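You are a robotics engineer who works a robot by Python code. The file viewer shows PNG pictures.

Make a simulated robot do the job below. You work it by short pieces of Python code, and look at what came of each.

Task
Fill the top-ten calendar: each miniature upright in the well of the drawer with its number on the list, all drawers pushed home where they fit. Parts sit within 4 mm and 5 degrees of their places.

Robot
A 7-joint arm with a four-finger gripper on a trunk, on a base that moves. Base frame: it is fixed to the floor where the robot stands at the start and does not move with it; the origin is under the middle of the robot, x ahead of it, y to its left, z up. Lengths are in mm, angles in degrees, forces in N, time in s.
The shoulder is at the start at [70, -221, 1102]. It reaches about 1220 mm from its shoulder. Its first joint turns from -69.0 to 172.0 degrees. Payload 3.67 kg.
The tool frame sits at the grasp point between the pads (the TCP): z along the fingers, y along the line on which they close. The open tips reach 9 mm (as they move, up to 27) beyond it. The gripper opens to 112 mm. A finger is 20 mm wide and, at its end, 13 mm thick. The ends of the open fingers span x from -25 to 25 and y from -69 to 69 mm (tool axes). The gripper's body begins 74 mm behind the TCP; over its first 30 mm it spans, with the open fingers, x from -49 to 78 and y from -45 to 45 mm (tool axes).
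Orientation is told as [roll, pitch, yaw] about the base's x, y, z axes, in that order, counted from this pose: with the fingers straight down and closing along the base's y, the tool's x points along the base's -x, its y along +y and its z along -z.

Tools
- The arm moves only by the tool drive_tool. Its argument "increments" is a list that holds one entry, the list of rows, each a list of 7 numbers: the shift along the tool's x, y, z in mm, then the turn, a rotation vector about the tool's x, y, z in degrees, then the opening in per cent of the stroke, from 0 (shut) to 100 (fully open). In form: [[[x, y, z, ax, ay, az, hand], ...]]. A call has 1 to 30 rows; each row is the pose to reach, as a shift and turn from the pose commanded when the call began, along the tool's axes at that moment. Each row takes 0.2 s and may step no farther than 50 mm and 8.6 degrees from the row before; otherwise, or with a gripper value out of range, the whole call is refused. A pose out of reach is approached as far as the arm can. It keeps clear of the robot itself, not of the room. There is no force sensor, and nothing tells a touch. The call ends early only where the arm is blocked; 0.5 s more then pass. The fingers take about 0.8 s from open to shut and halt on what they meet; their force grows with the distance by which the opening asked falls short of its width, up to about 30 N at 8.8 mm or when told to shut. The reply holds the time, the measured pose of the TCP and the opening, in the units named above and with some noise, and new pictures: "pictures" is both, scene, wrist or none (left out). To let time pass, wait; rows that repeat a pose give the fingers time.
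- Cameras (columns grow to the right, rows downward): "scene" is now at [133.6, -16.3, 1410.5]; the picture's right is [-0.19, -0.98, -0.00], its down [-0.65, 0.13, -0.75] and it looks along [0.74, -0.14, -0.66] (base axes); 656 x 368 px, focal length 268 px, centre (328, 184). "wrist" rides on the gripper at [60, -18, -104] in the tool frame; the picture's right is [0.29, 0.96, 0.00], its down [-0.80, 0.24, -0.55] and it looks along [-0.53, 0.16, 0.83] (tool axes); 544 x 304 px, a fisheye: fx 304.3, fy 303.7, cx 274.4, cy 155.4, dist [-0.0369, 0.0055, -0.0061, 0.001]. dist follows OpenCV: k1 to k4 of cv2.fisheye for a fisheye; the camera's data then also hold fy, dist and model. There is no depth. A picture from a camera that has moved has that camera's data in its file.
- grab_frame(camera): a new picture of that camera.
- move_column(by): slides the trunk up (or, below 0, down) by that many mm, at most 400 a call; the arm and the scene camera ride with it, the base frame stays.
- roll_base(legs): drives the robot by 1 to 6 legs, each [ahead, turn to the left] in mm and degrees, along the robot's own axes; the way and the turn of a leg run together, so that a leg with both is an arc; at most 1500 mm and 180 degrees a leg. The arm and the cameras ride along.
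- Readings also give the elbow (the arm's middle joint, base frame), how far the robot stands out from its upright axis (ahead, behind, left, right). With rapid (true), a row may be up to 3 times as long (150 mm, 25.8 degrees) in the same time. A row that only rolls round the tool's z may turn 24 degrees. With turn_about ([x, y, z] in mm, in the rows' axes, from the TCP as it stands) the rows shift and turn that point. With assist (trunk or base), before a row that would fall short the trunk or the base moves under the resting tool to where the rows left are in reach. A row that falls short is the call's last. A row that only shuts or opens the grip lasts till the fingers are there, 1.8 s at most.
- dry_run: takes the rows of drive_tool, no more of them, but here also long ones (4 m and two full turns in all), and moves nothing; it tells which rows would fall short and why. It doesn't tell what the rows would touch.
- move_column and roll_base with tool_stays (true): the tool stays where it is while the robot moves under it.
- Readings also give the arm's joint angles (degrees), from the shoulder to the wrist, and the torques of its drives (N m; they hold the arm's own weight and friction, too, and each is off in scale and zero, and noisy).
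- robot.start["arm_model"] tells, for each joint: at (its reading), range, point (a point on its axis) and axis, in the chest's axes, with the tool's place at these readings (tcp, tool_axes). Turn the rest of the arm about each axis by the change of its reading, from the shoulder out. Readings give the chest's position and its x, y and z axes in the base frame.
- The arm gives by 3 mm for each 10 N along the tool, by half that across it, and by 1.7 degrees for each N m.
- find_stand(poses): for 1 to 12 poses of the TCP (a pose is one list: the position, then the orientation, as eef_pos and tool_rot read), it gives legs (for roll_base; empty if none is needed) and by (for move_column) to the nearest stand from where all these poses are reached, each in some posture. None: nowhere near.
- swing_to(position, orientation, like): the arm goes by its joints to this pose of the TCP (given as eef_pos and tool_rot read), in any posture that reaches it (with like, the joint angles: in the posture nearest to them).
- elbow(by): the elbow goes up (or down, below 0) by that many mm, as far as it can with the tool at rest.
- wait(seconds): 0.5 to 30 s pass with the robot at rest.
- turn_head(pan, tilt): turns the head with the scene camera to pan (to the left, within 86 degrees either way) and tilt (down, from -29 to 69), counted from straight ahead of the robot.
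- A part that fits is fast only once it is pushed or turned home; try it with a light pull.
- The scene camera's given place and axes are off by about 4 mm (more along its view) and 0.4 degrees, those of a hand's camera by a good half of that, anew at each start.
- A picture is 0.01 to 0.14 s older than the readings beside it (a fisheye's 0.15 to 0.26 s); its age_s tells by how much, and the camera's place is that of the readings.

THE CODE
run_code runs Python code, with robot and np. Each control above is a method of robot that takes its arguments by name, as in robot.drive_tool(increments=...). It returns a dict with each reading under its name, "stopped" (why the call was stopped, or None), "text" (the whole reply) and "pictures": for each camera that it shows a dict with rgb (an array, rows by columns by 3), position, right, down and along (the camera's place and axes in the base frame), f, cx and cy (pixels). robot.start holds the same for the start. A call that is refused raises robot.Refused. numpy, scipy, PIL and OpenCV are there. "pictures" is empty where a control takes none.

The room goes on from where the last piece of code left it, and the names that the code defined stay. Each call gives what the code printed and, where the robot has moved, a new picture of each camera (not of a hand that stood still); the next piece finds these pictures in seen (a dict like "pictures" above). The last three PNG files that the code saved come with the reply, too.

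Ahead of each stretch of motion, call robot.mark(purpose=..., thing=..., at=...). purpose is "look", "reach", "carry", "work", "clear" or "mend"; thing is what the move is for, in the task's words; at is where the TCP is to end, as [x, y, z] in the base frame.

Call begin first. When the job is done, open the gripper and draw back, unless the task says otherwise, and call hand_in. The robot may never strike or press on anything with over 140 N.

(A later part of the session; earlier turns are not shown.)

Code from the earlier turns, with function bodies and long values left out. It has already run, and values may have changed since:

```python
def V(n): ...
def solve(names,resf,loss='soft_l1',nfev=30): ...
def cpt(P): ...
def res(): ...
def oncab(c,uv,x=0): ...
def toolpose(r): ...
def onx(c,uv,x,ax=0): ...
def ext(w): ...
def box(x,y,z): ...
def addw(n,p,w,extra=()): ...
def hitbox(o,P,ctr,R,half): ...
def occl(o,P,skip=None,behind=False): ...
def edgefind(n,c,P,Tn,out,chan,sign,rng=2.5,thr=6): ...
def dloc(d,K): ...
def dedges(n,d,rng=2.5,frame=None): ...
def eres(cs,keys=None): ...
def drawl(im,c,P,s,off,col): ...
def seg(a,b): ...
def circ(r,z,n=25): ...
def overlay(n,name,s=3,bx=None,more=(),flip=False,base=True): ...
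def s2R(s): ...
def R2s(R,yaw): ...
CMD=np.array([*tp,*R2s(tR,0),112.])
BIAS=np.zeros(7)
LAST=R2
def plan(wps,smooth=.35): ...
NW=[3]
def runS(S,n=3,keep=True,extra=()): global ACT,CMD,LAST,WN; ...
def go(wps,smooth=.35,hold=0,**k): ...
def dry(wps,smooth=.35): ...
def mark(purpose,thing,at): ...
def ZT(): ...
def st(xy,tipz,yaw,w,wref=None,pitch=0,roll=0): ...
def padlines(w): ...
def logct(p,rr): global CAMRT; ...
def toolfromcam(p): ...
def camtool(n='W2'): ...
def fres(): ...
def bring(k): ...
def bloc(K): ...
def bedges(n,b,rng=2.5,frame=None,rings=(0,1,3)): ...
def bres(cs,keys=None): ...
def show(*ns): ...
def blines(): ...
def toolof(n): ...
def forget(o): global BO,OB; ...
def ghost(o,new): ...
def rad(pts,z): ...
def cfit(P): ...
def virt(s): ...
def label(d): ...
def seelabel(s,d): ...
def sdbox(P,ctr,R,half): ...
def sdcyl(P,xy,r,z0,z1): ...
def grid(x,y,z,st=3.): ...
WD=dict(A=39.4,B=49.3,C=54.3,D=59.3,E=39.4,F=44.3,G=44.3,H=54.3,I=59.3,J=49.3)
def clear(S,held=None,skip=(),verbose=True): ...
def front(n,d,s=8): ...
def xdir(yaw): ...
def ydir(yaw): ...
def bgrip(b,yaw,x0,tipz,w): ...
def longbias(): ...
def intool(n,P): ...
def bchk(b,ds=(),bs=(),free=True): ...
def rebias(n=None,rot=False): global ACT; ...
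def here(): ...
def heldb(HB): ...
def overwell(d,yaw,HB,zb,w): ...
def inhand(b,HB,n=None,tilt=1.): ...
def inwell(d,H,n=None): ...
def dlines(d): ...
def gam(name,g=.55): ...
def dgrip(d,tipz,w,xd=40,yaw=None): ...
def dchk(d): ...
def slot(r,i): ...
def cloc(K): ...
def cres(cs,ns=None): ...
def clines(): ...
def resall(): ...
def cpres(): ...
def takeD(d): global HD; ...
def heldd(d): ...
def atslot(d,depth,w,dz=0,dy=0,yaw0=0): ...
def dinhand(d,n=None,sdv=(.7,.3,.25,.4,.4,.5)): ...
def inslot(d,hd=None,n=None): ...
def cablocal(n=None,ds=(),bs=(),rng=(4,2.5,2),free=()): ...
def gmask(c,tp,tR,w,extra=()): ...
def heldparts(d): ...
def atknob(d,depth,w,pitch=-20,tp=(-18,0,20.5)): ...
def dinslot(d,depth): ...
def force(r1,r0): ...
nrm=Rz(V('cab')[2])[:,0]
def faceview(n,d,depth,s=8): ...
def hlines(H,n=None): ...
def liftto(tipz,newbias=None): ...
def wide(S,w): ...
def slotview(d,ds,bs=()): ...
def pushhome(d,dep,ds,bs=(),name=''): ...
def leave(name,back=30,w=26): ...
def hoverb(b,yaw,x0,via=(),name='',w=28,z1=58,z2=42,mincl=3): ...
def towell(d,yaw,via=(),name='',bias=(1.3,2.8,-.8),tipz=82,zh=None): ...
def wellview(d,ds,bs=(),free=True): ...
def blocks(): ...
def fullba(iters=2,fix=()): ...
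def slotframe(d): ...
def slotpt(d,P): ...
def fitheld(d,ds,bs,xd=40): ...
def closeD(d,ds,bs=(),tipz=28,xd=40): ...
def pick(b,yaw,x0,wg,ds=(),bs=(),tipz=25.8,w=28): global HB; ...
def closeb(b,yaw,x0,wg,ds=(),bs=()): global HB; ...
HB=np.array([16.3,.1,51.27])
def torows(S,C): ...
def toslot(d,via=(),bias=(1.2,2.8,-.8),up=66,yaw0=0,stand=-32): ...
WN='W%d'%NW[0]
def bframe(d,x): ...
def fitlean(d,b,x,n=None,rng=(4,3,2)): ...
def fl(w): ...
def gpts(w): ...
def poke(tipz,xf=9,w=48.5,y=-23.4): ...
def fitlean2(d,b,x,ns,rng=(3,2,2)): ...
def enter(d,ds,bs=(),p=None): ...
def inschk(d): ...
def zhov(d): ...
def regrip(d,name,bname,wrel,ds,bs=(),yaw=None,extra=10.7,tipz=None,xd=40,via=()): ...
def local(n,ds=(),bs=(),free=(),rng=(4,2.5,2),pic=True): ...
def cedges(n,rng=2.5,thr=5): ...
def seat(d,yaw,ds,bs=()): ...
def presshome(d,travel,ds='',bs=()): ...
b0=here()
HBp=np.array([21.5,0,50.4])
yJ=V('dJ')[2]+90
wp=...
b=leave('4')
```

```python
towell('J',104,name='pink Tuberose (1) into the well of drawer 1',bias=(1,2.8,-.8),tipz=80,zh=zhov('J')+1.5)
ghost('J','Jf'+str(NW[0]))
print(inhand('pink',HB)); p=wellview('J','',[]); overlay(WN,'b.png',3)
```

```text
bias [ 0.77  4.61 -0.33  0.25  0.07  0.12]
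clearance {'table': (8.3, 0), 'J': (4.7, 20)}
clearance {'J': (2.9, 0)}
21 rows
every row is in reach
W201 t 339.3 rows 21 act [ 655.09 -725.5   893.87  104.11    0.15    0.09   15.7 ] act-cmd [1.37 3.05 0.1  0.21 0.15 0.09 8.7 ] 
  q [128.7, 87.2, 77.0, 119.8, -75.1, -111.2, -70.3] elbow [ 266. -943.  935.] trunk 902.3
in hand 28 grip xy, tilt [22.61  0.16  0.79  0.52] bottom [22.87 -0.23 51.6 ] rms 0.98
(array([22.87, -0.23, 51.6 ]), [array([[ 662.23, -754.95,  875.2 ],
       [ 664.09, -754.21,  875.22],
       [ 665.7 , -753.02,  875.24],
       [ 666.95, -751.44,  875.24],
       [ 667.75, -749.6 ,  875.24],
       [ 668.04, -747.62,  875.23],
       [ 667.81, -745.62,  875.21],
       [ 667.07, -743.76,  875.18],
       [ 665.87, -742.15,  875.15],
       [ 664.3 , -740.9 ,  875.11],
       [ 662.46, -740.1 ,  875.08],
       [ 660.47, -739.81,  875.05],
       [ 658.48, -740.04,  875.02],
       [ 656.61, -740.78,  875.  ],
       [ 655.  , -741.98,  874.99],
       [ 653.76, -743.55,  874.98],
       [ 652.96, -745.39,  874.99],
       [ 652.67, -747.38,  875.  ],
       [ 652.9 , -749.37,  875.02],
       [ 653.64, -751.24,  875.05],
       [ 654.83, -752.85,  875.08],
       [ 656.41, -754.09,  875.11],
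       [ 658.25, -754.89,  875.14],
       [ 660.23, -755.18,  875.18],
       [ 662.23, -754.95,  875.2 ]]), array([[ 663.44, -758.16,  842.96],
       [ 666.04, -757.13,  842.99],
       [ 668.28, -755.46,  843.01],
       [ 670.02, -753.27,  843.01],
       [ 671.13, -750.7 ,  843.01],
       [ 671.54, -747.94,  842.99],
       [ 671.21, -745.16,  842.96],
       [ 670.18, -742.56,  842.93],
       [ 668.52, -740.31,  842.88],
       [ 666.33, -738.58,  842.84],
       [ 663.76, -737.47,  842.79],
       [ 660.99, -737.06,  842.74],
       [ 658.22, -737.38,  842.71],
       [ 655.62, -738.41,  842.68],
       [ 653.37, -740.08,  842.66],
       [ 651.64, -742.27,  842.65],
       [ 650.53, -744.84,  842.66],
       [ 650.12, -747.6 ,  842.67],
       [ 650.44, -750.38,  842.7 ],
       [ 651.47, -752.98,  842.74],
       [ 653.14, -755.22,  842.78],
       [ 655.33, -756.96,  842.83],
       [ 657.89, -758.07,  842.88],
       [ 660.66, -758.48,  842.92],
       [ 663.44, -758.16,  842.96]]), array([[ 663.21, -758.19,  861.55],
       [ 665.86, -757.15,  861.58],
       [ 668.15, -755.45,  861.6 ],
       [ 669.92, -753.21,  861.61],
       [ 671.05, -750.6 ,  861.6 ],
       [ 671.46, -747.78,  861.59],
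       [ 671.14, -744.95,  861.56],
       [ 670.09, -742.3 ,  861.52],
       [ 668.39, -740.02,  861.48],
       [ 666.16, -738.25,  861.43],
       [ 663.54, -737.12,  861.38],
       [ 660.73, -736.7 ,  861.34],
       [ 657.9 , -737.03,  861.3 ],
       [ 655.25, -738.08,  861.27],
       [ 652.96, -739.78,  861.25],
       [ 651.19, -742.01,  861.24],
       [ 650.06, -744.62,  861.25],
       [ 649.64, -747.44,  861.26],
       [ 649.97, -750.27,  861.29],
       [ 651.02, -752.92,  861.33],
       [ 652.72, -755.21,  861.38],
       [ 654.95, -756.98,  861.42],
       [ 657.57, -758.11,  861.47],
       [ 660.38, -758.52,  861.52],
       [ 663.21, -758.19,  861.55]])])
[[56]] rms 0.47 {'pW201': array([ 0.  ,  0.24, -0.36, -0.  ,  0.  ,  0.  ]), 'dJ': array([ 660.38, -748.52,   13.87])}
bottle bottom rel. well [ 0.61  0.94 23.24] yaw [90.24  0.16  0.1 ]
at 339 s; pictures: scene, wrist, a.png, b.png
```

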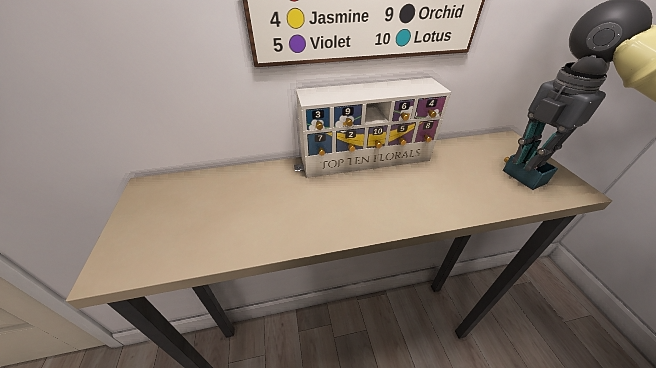

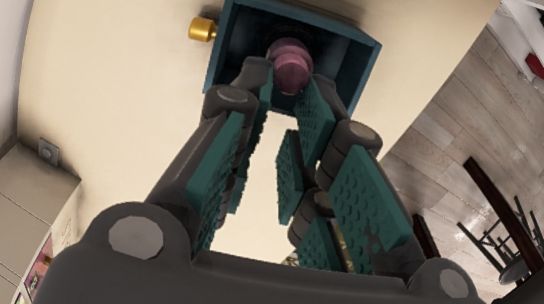

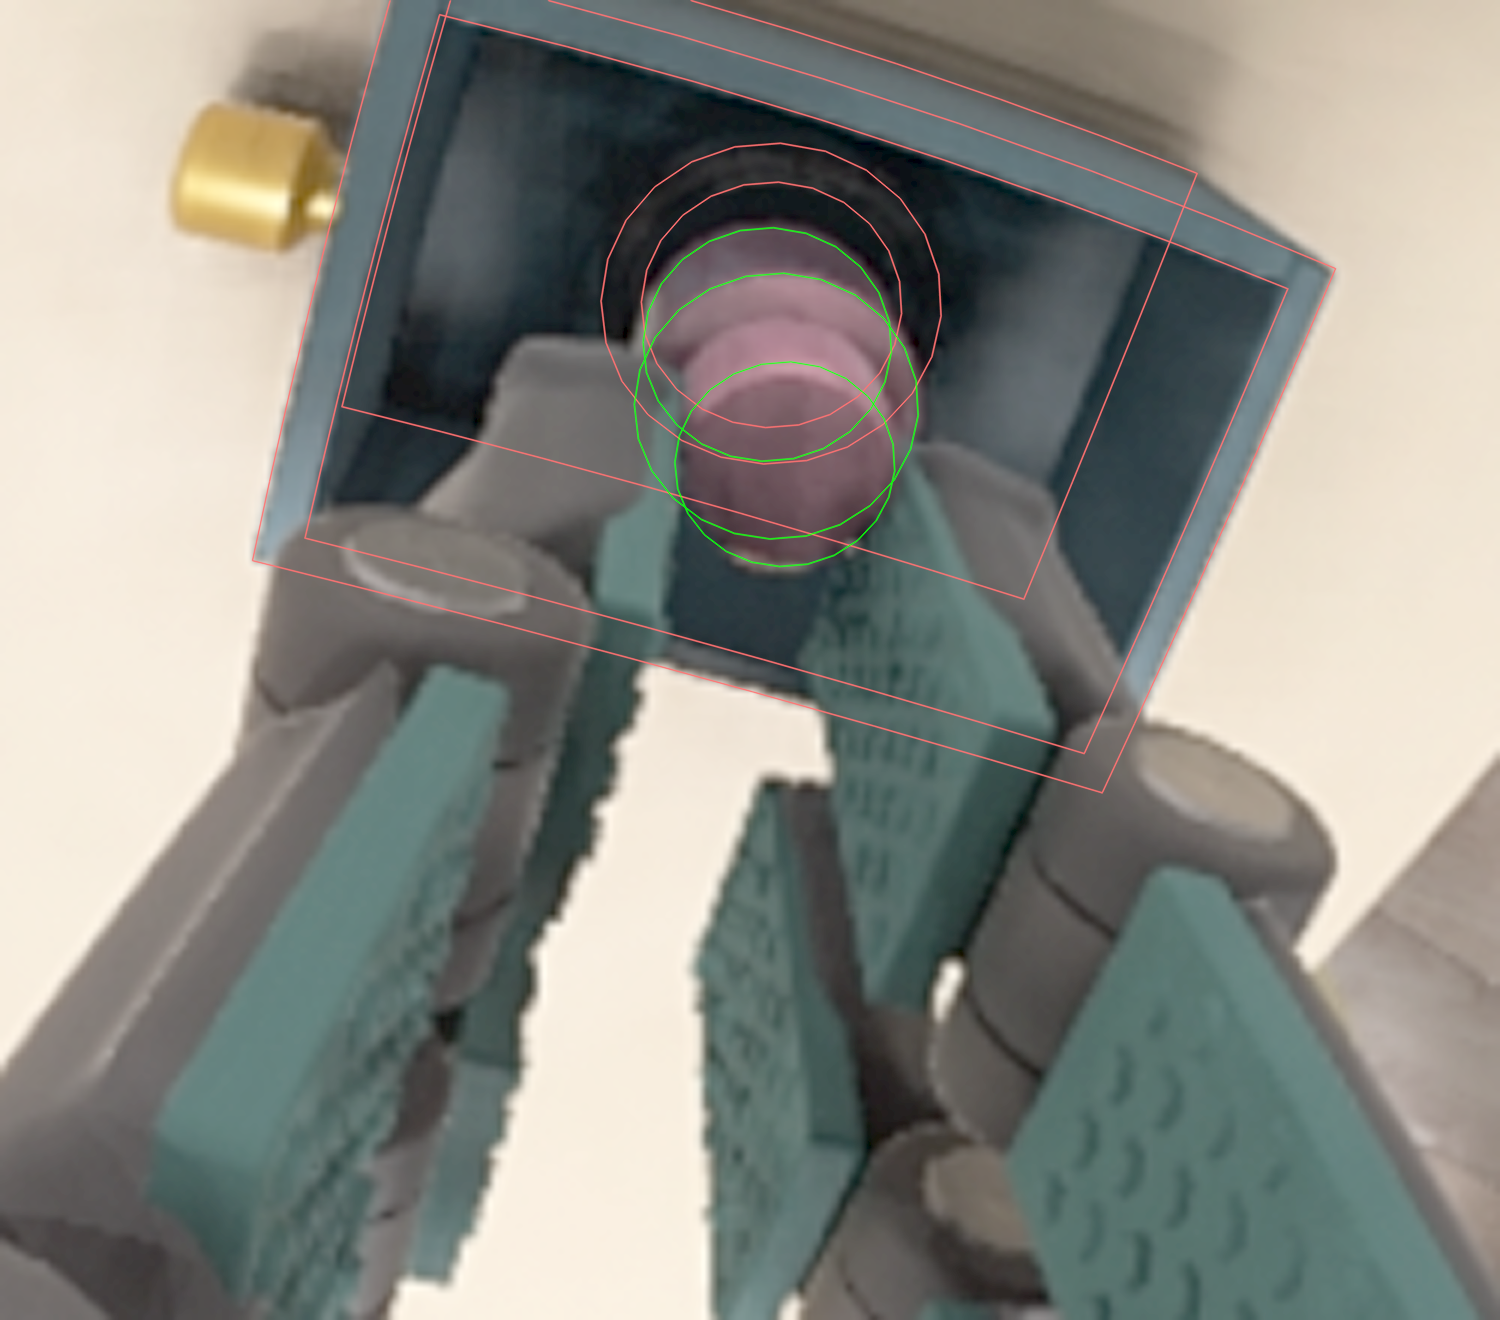

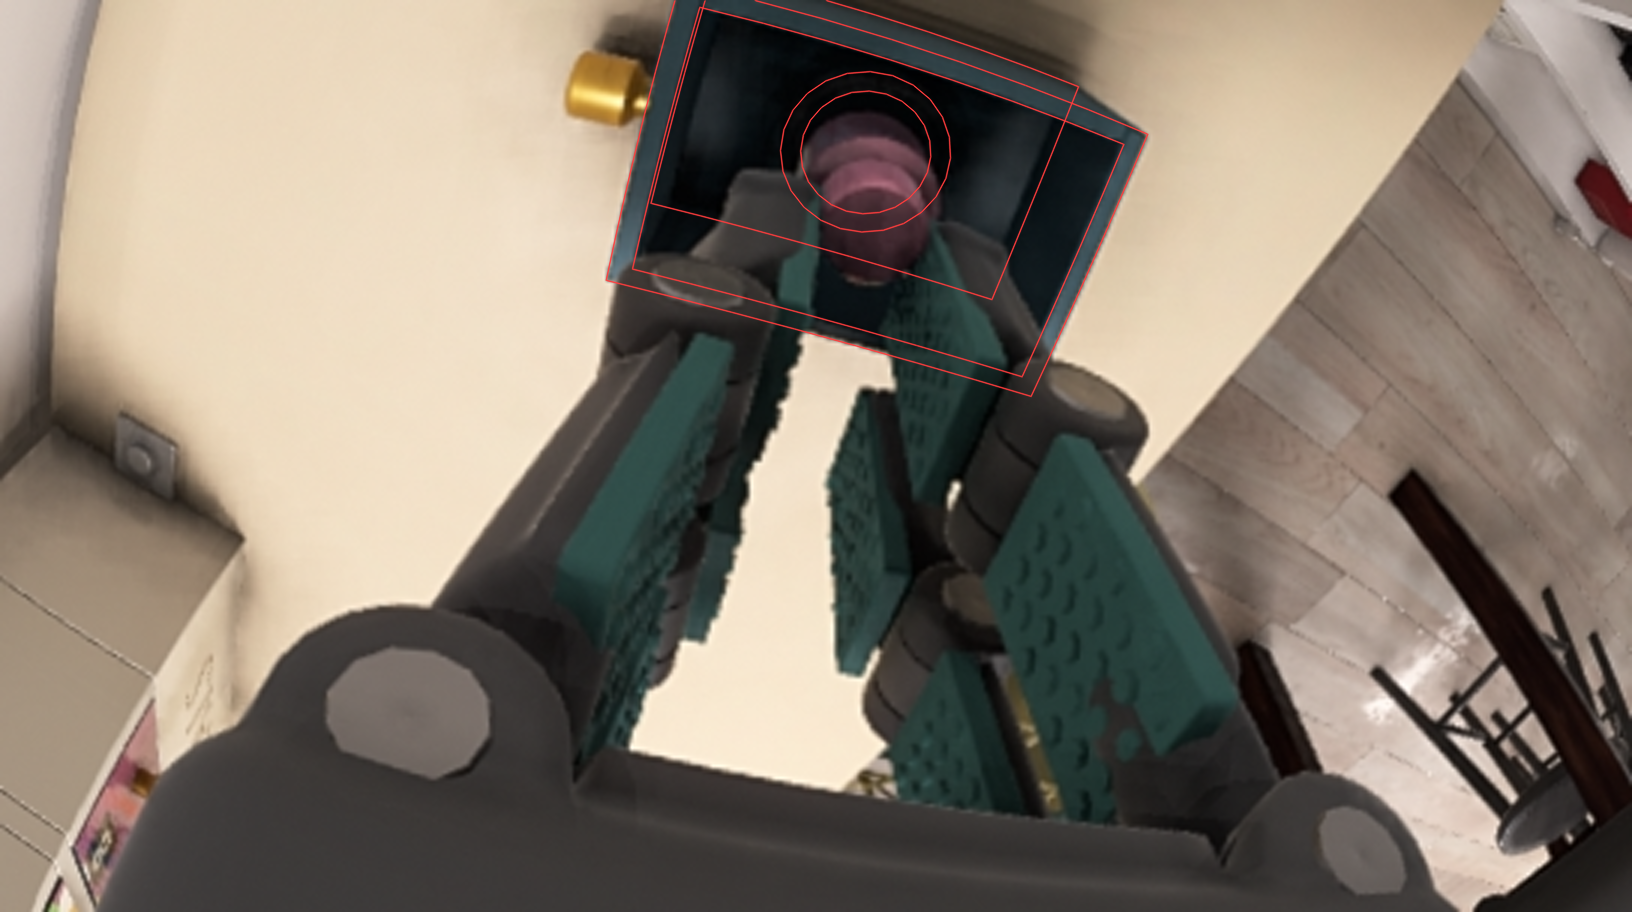

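```python
HB[:2]=[22.7,-.05]
seat('J',103.9,'',[]); rebias(); clear(np.r_[here()[:6],23.5]-BIAS)
```

```text
bottle bottom rel. well [ 0.64  0.78 23.24] yaw [90.24  0.16  0.1 ]
bias [1.36 3.05 0.53 0.21 0.16 0.1 ]
W202 t 340.5 rows 5 act [ 654.58 -727.21  874.28  104.1     0.23    0.06   15.7 ] act-cmd [1.14 2.08 0.16 0.3  0.23 0.06 8.7 ] 
  q [127.9, 88.1, 75.9, 120.7, -76.5, -109.7, -70.7] elbow [ 262. -945.  926.] trunk 902.4
[[51]] rms 0.5 {'pW202': array([ 0.  ,  0.87, -1.32, -0.01,  0.01,  0.01]), 'dJ': array([ 660.  , -748.37,   13.84])}
bottle bottom rel. well [ 0.06 -1.03  4.85] yaw [90.26  0.22  0.08]
force [ 0.2  0.8 -6.6]
bias [1.11 2.09 1.76 0.3  0.22 0.08]
clearance {'J': (2.2, 0)}
at 341 s; pictures: scene, wrist, a.png
```

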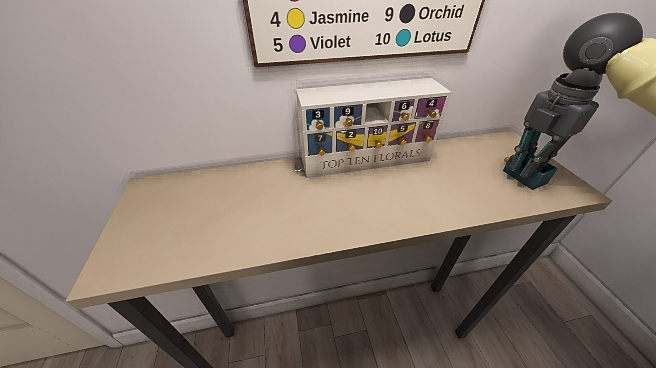

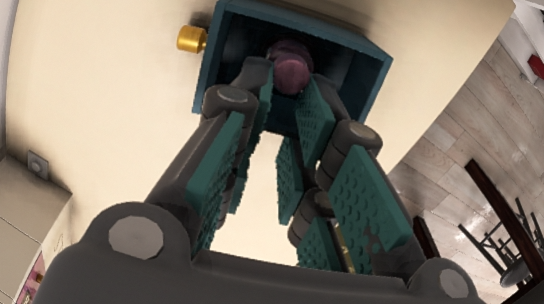

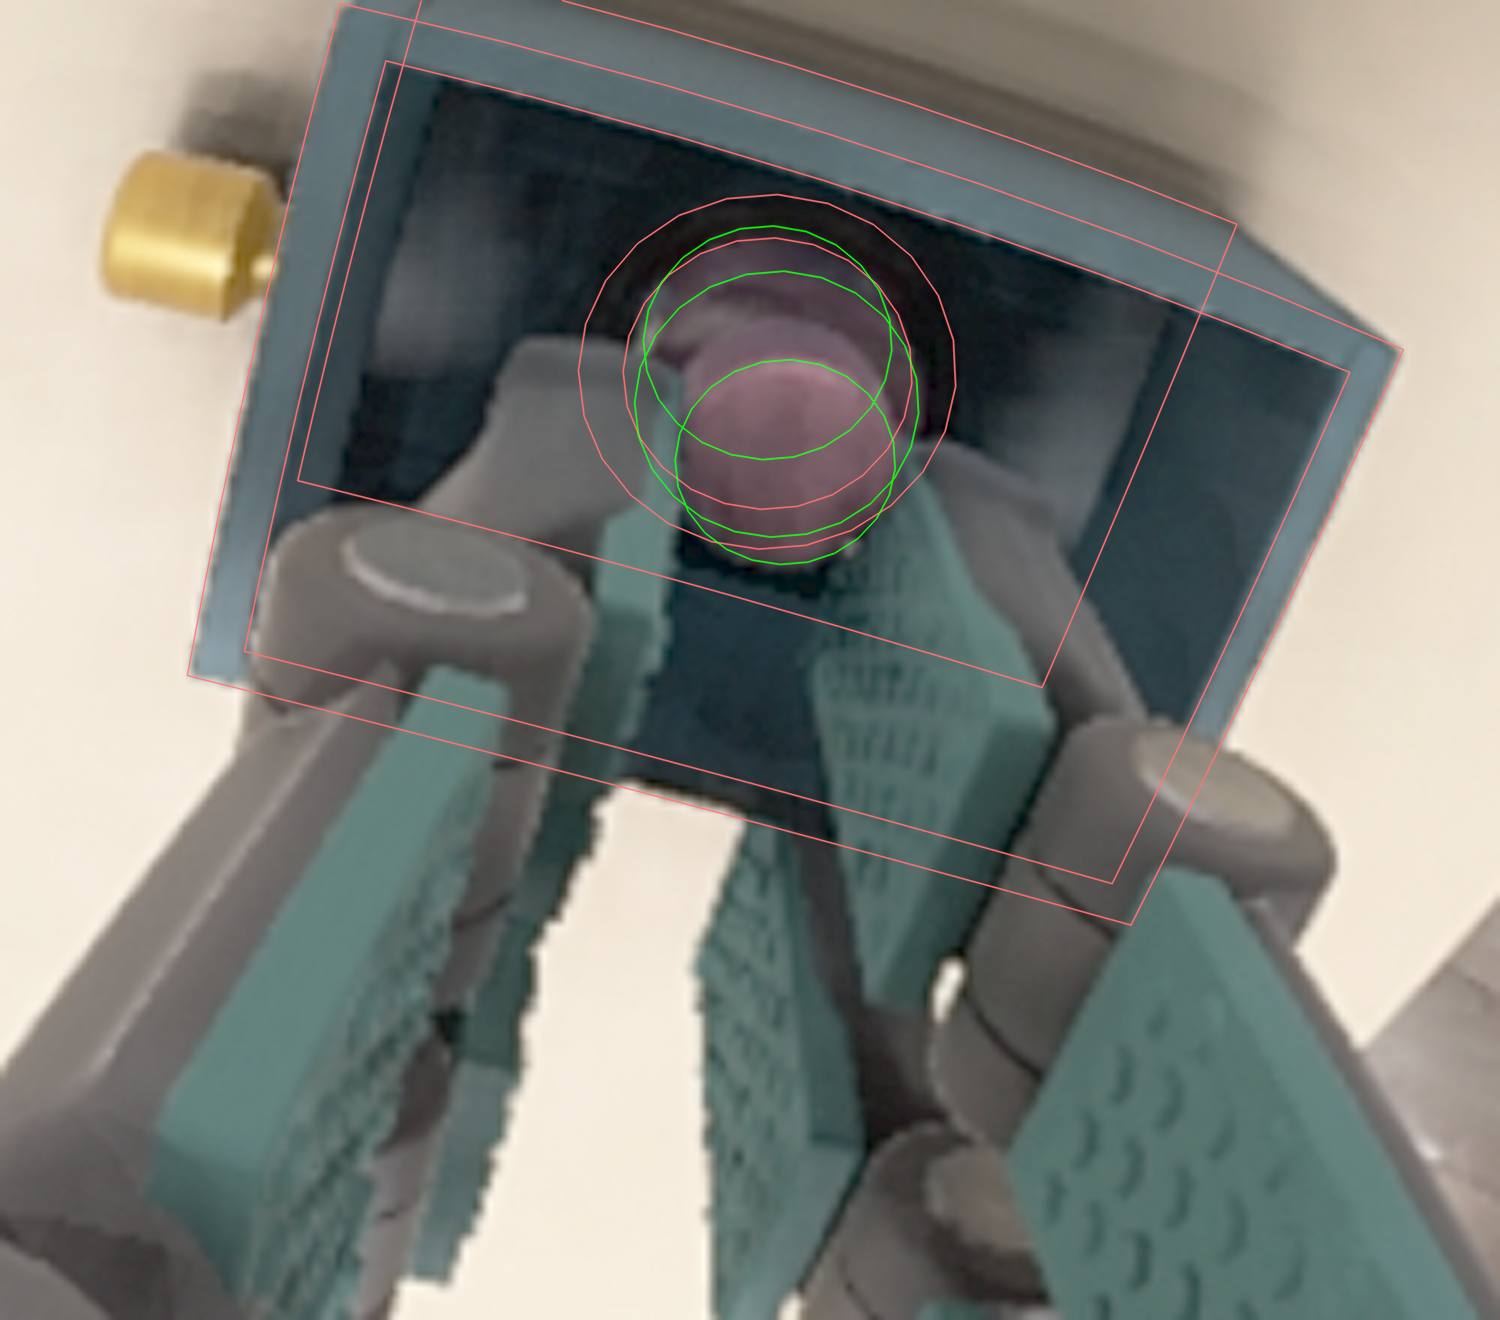

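```python
print(robot.start['arm_model']['range'])
a=here(); a[6]=23.5; b=a.copy(); b[2]=ZT()+V('sJ')[1]+9+ext(16)
w=WD['J']+10.7
wp=[(b,80),(dgrip('J',52,w,40,194),120),(dgrip('J',45,w,40,194),60),(dgrip('J',22,w,40,194),60),(dgrip('J',92,w,40,194),140)]
dry(wp); clear(plan(wp[:4],.25)); print(plan(wp[:3],.25).round(1))
```

```text
[[-66.0, 170.0], [-23.0, 147.0], [-147.0, 147.0], [2.0, 144.0], [-164.0, 164.0], [-115.0, 115.0], [-172.0, 172.0]]
20 rows
every row is in reach
clearance {'J': (2.0, 0), 'table': (23.2, 16)}
[[ 653.4 -729.3  880.2  103.8    0.     0.    11.7]
 [ 654.  -729.4  892.6  104.9    0.     0.    21.7]
 [ 657.  -730.2  895.6  111.1    0.     0.    26.4]
 [ 660.8 -731.2  895.6  118.8    0.     0.    29.6]
 [ 664.6 -732.2  895.7  126.4    0.     0.    32.7]
 [ 668.4 -733.2  895.7  134.1    0.     0.    35.8]
 [ 672.2 -734.2  895.8  141.8    0.     0.    38.9]
 [ 675.9 -735.2  895.8  149.5    0.     0.    42. ]
 [ 679.7 -736.2  895.8  157.2    0.     0.    45.2]
 [ 683.5 -737.2  895.9  164.9    0.     0.    48.3]
 [ 687.3 -738.2  895.9  172.6    0.     0.    51.4]
 [ 691.1 -739.2  895.9  180.3    0.     0.    54.5]
 [ 694.9 -740.1  896.   188.     0.     0.    57.7]
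 [ 697.5 -740.8  892.8  193.2    0.     0.    59.8]
 [ 697.7 -740.9  889.   193.7    0.     0.    60. ]]
at 341 s; pictures: scene, wrist
```

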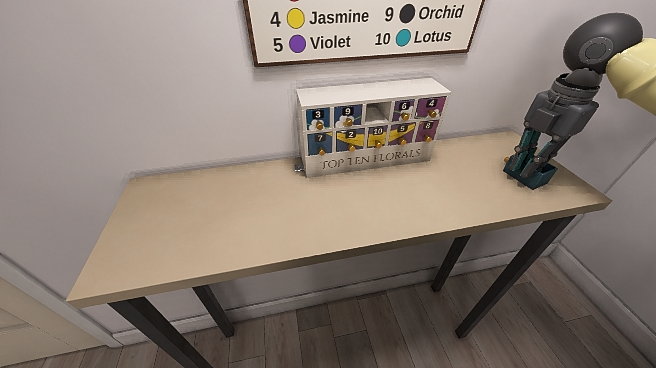

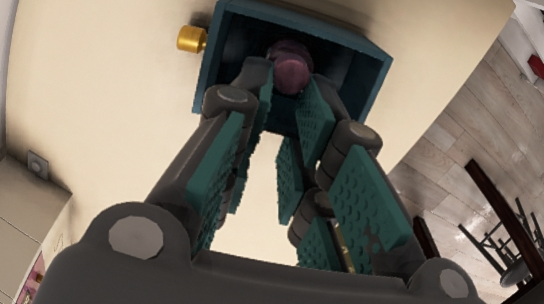

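```python
regrip('J','1','pink Tuberose (1)',23.5,'',[],yaw=194,xd=40)
```

```text
bias [1.11 2.09 1.76 0.3  0.22 0.08]
clearance {'J': (2.2, 0)}
W203 t 341.2 rows 2 act [ 655.   -726.89  874.76  104.08    0.18    0.15   23.7 ] act-cmd [ 1.56  2.4  -1.62  0.28  0.18  0.15  0.2 ] 
  q [127.9, 88.0, 75.8, 120.6, -76.4, -109.8, -70.6] elbow [ 259. -944.  931.] trunk 902.3
clearance {'J': (2.0, 0)}
clearance {'J': (5.2, 0), 'table': (21.5, 0)}
W204 t 345.1 rows 15 act [ 698.98 -736.73  889.28  193.91   -0.17   -0.     59.6 ] act-cmd [ 1.25  4.16 -2.31  0.17 -0.17 -0.   -0.4 ] 
  q [124.2, 83.7, 78.6, 114.3, -77.0, -109.1, -162.8] elbow [ 293. -941.  948.] trunk 902.0
[[65]] rms 0.53 {'pW204': array([-0.  ,  0.2 , -0.3 , -0.02, -0.  , -0.  ]), 'dJ': array([ 660.87, -747.95,   13.95])}
TCP in drawer [39.65  1.7  43.92] yaw [-0.04 -0.2  -0.  ]
at 345 s; pictures: scene, wrist, b.png, c.png
```

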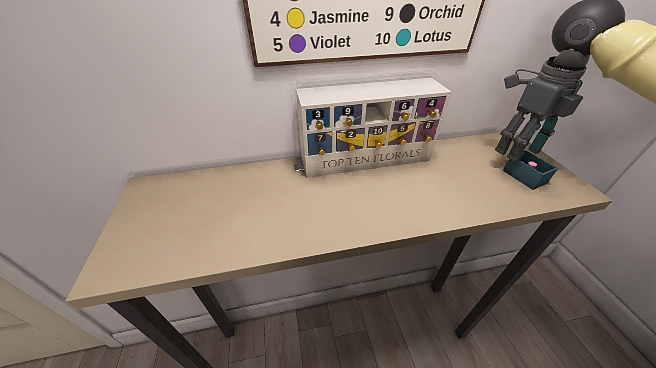

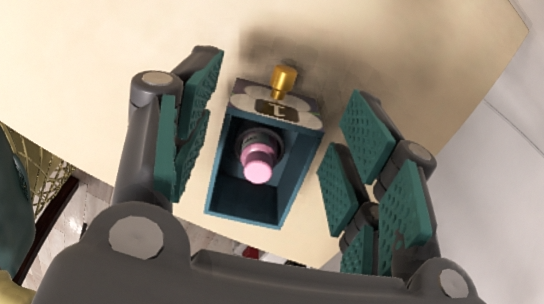

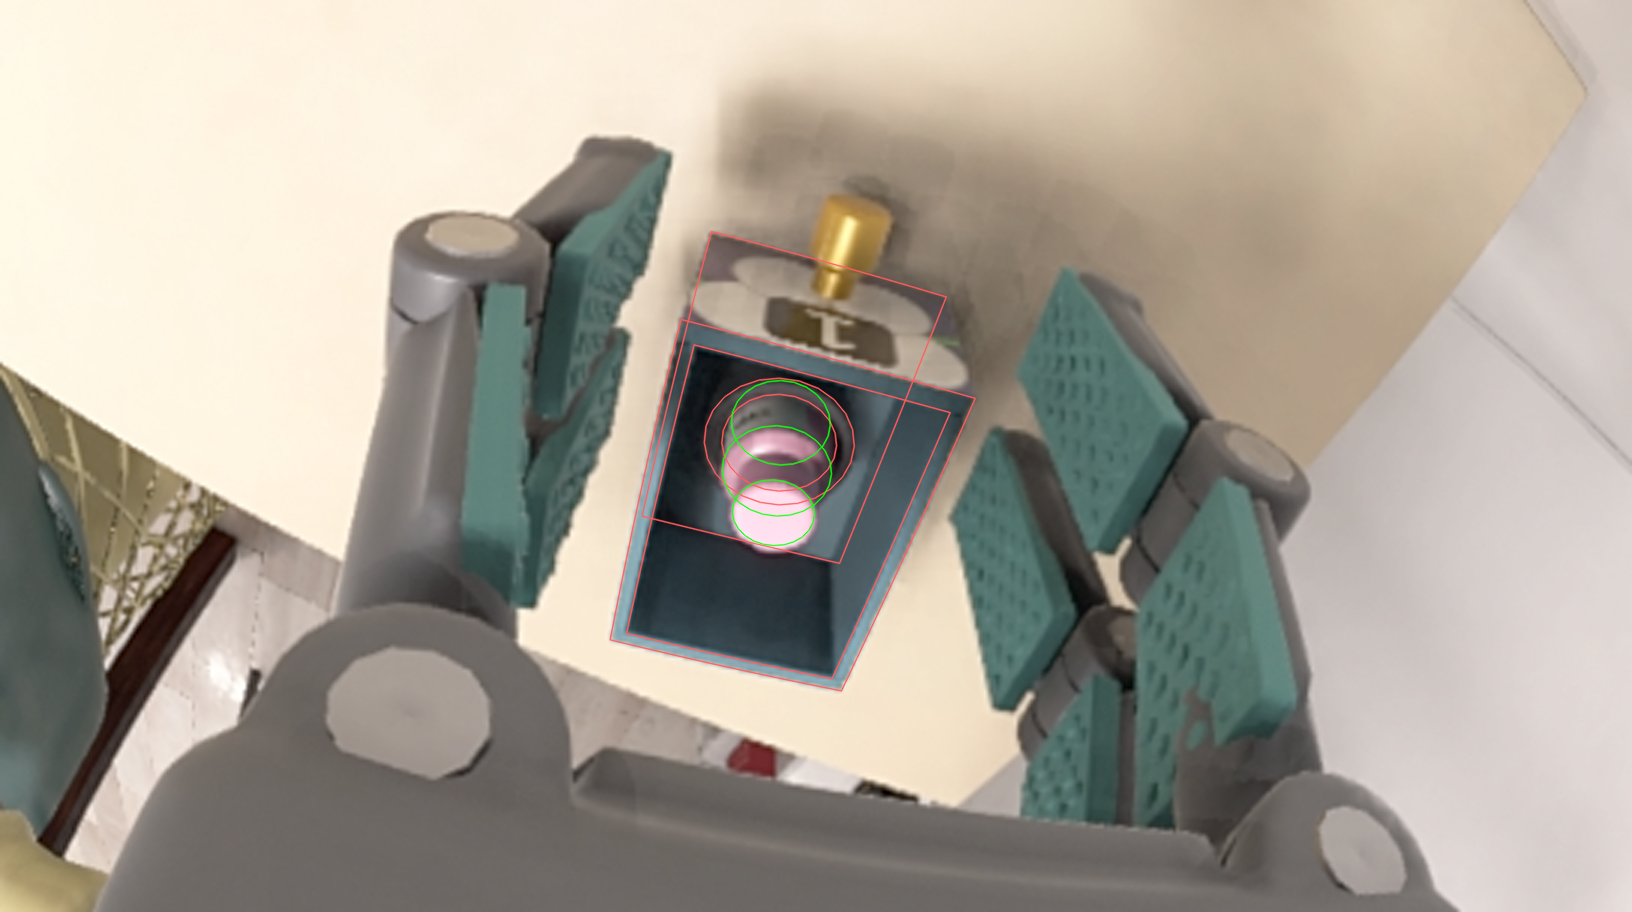

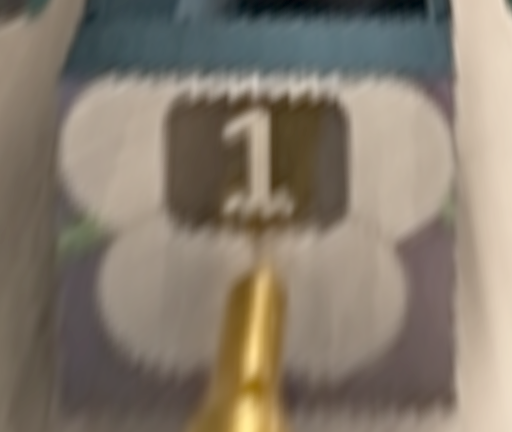

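```python
closeD('J','',[],tipz=22,xd=41); print(LAST['gripper_width'])
wg=WD['J']-8.5; z=ZT()+22+120+ext(WD['J'])
wp=toslot('J',via=[(np.array([660,-600,z,95,0,0,wg]),200),(np.array([648,-450,z+4,18,0,0,wg]),200)],up=45)
S=plan(wp); print(S.round(0)); print(np.array(torows(S[-8:],CMD)).round(1))
```

```text
bias [ 1.21  4.15 -1.92  0.17 -0.2  -0.  ]
W205 t 347.3 rows 6 act [ 703.13 -741.45  867.91  193.99   -0.11   -0.01   50.4 ] act-cmd [ 3.68  0.77 -1.76  0.14 -0.11 -0.01  9.6 ] 
  q [123.2, 84.4, 77.3, 114.6, -78.2, -107.2, -163.5] elbow [ 289. -942.  942.] trunk 902.0
no references
[[40]] rms 0.53 {'pW205': array([-0.  ,  0.19, -0.28, -0.02, -0.  , -0.  ]), 'dJ': array([ 662.14, -751.14,   13.33])}
TCP in drawer [42.09 -0.02 22.51] yaw [ 0.66 -0.13 -0.01]
HD [-41.98  -0.5   48.84] [-0.01  0.13  0.66]
50.4
bias [ 3.65  0.76 -1.4   0.14 -0.13 -0.01]
clearance {'table': (8.8, 0), 'knobE': (13.2, 21), 'cab': (4.5, 29)}
30 rows
every row is in reach
[[ 699. -742.  878.  194.    0.    0.   41.]
 [ 699. -742.  900.  193.    0.    0.   41.]
 [ 698. -736.  917.  189.    0.    0.   41.]
 [ 694. -725.  924.  181.    0.    0.   41.]
 [ 691. -713.  930.  173.    0.    0.   41.]
 [ 688. -702.  936.  165.    0.    0.   41.]
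 [ 684. -690.  942.  157.    0.    0.   41.]
 [ 681. -679.  948.  149.    0.    0.   41.]
 [ 678. -667.  954.  140.    0.    0.   41.]
 [ 674. -656.  961.  132.    0.    0.   41.]
 [ 671. -644.  967.  124.    0.    0.   41.]
 [ 667. -632.  973.  116.    0.    0.   41.]
 [ 664. -621.  979.  108.    0.    0.   41.]
 [ 661. -609.  985.  100.    0.    0.   41.]
 [ 658. -596.  988.   91.    0.    0.   41.]
 [ 657. -580.  989.   83.    0.    0.   41.]
 [ 656. -564.  990.   75.    0.    0.   41.]
 [ 654. -548.  990.   67.    0.    0.   41.]
 [ 653. -532.  990.   59.    0.    0.   41.]
 [ 652. -516.  991.   50.    0.    0.   41.]
 [ 651. -500.  991.   42.    0.    0.   41.]
 [ 649. -484.  992.   34.    0.    0.   41.]
 [ 648. -468.  992.   26.    0.    0.   41.]
 [ 647. -452.  992.   18.   -0.   -0.   41.]
 [ 647. -436.  991.    9.   -0.   -0.   41.]
 [ 650. -423.  991.    3.   -0.   -0.   41.]
 [ 656. -419.  990.    1.   -0.   -0.   41.]
 [ 665. -419.  990.    1.   -0.   -0.   41.]
 [ 673. -419.  990.    1.   -0.   -0.   41.]
 [ 675. -419.  990.    1.   -0.   -0.   41.]]
[[  15.6 -278.1 -122.5    0.     0.   168.    36.4]
 [  18.6 -293.8 -122.5    0.     0.   176.2   36.4]
 [  22.6 -309.5 -121.8    0.1    0.   184.4   36.4]
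 [  27.9 -321.5 -121.     0.2    0.   190.9   36.4]
 [  35.5 -324.1 -120.6    0.2    0.   193.1   36.4]
 [  44.2 -322.  -120.5    0.2    0.   193.1   36.4]
 [  51.4 -320.3 -120.4    0.2    0.   193.1   36.4]
 [  54.  -319.6 -120.4    0.2    0.   193.1   36.4]]
at 347 s; pictures: scene, wrist, c.png
```

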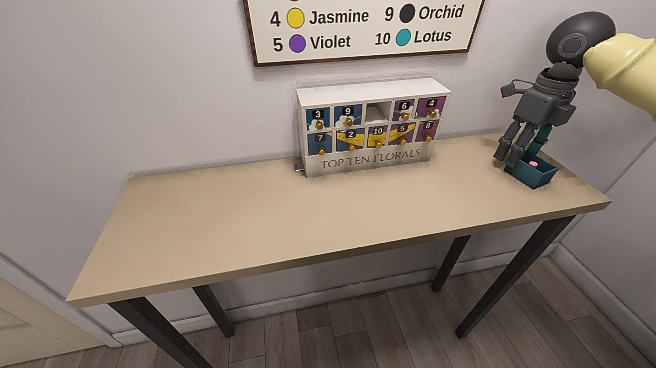

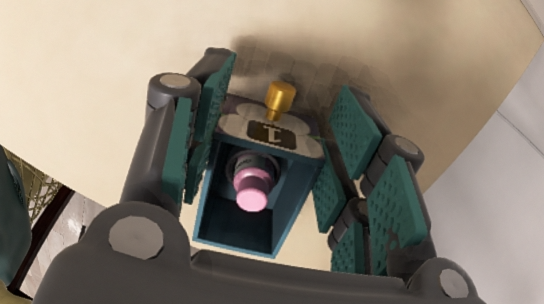

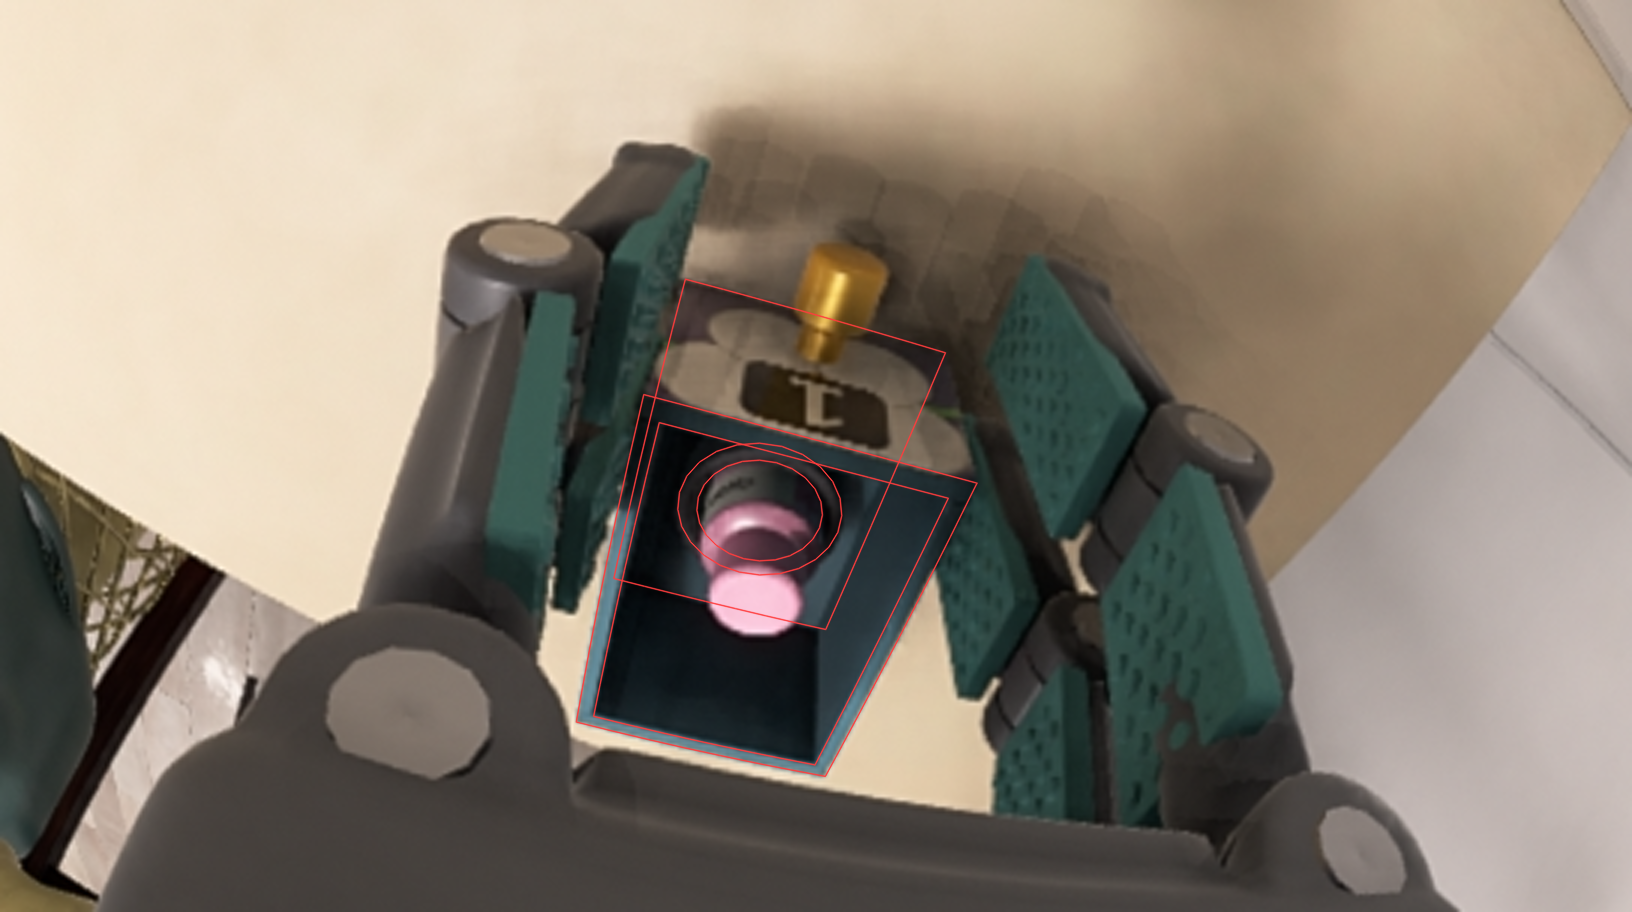

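```python
mark('carry','drawer 1 into its opening',atslot('J',48,40)); go(wp,extra=heldparts('J')); dinhand('J'); p=slotview('J','',[])
```

```text
W206 t 353.8 rows 30 act [ 675.15 -414.96  987.87    0.8    -0.2    -0.12   50.4 ] act-cmd [-0.25  3.98 -2.19  0.03 -0.08 -0.11  9.6 ] 
  q [140.2, 54.0, 71.3, 122.5, -54.2, -94.7, 63.0] elbow [ 438. -831. 1149.] trunk 901.8
drawer in hand 46 [-0.23  0.2   0.05  0.04  0.16  0.03] rms 0.52
[25] rms 0.25 [-0.32  1.07 -0.61 -0.04 -0.04 -0.04] sd [0.28 0.2  0.29 0.05 0.05 0.05]
back of drawer rel. slot (depth,y,z) [-5.12  0.64 -0.35] rot [-0.15 -0.13 -0.16]
at 354 s; pictures: scene, wrist, a.png
```

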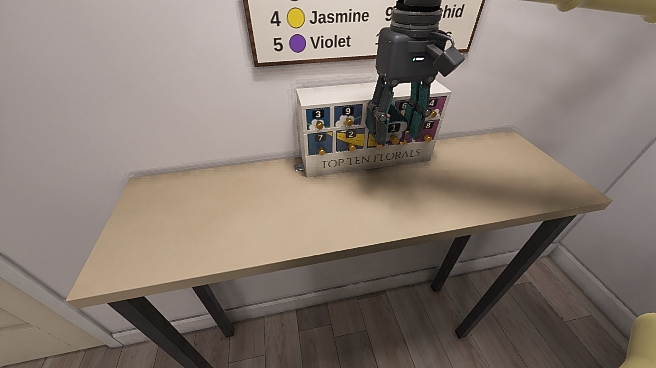

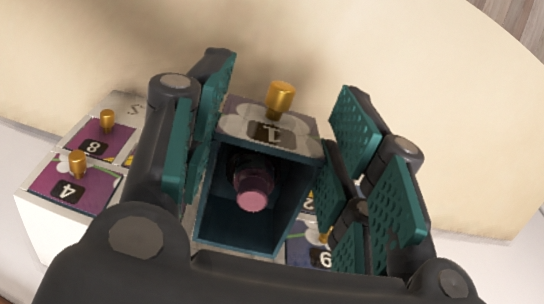

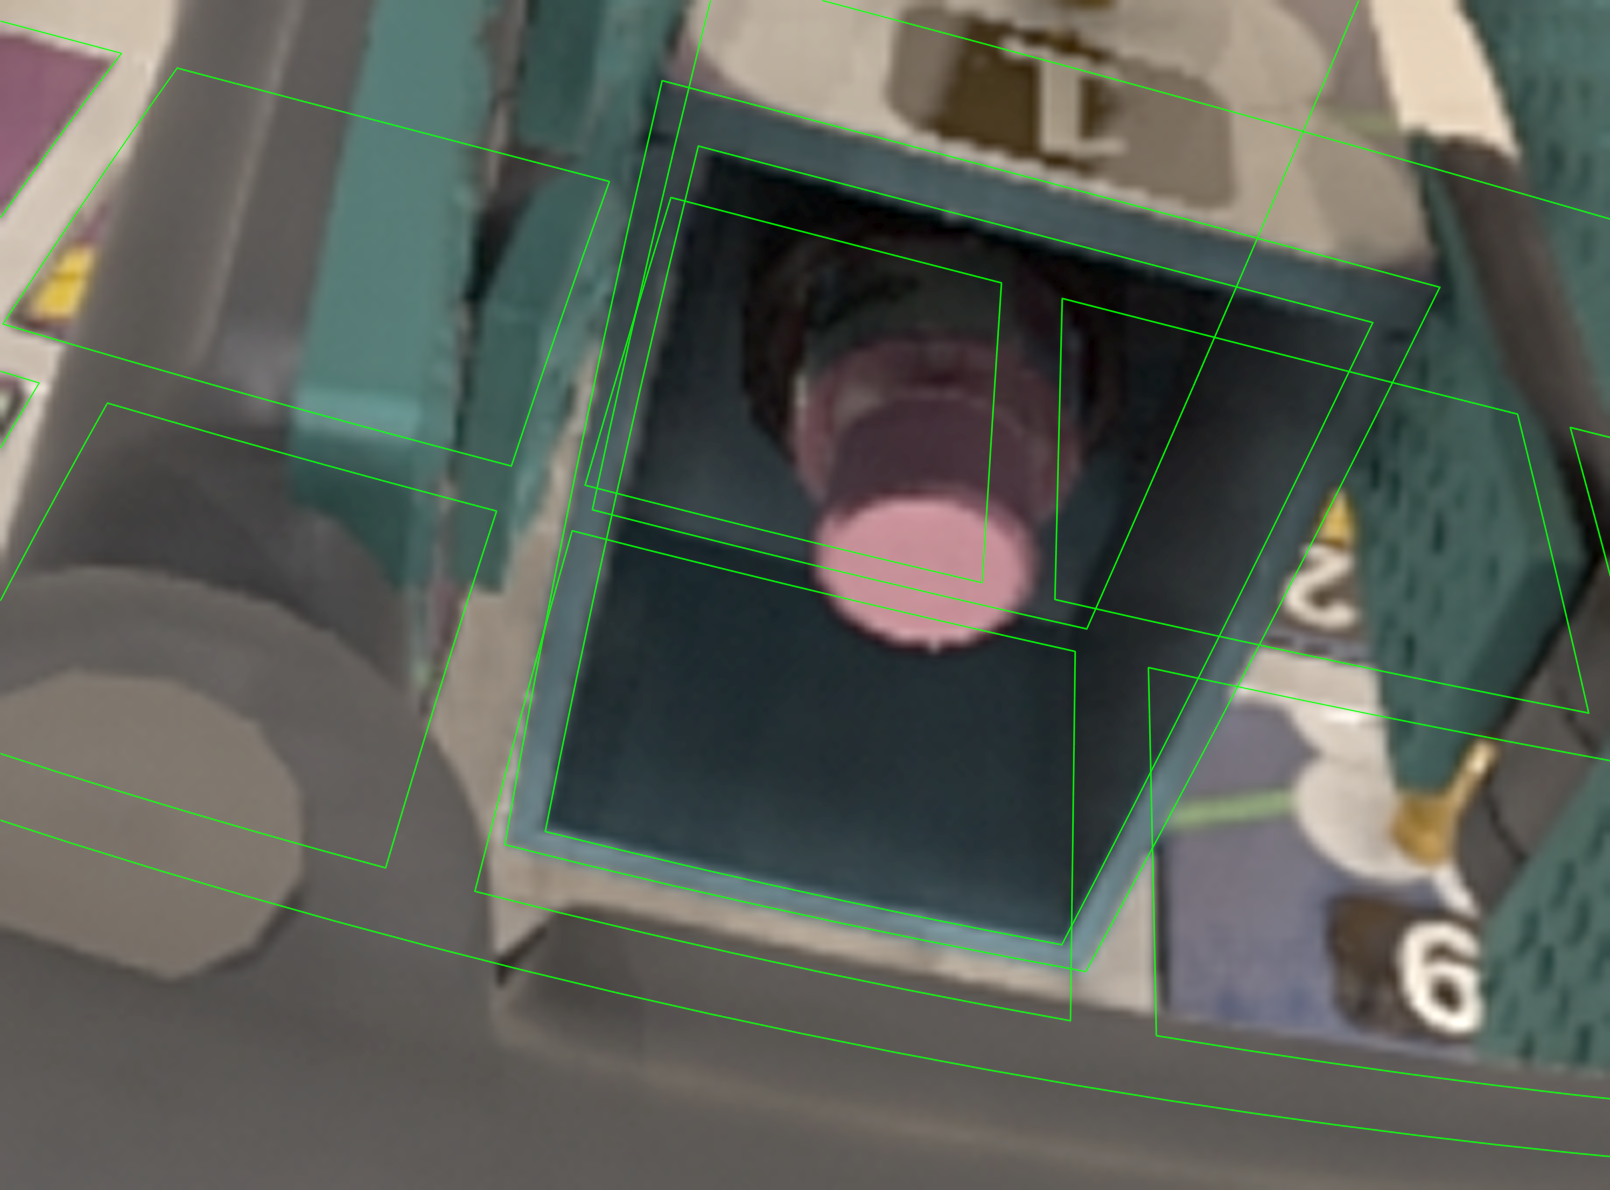

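```python
inschk('J'); p=enter('J','',[]); print(p, LAST['gripper_width'])
```

```text
clearance {'cab': (3.1, 0), 'knobC': (13.2, 0), 'knobE': (6.4, 0)}
back of drawer rel. slot (depth,y,z) [-5.12  0.64 -0.35] rot [-0.15 -0.13 -0.16]
bias [ 0.46  3.79 -1.04  0.04 -0.13 -0.15]
W207 t 355.2 rows 5 act [ 689.15 -415.22  989.79    0.84   -0.13   -0.14   50.4 ] act-cmd [ 0.51  4.64 -0.7  -0.1  -0.   -0.12  9.6 ] 
  q [139.8, 53.2, 70.8, 120.9, -54.6, -94.6, 62.0] elbow [ 442. -824. 1156.] trunk 901.8
[26] rms 0.35 [-0.34 -0.44  0.01  0.03 -0.02  0.01] sd [0.25 0.19 0.27 0.05 0.05 0.05]
back of drawer rel. slot (depth,y,z) [ 7.76  0.02 -0.07] rot [-0.14  0.02 -0.16]
force [-0.3 -0.2  1.8]
bias [ 0.23  4.16 -0.98 -0.13  0.02 -0.14]
W208 t 356.6 rows 6 act [ 731.62 -416.31  989.14    1.27   -0.06   -0.08   49.8 ] act-cmd [ 0.27  3.68 -0.91  0.17  0.07 -0.07  9.  ] 
  q [137.4, 51.1, 70.4, 115.9, -56.5, -94.6, 58.5] elbow [ 463. -814. 1154.] trunk 900.9
[40] rms 0.72 [ 0.75 -1.81 -0.3   0.09  0.04 -0.02] sd [0.26 0.15 0.27 0.05 0.05 0.04]
back of drawer rel. slot (depth,y,z) [48.38  0.14 -1.49] rot [-0.08  0.15  0.33]
force [-0.  -0.5  3.4]
[48.38  0.14 -1.49] 49.8
at 357 s; pictures: scene, wrist, a.png
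```

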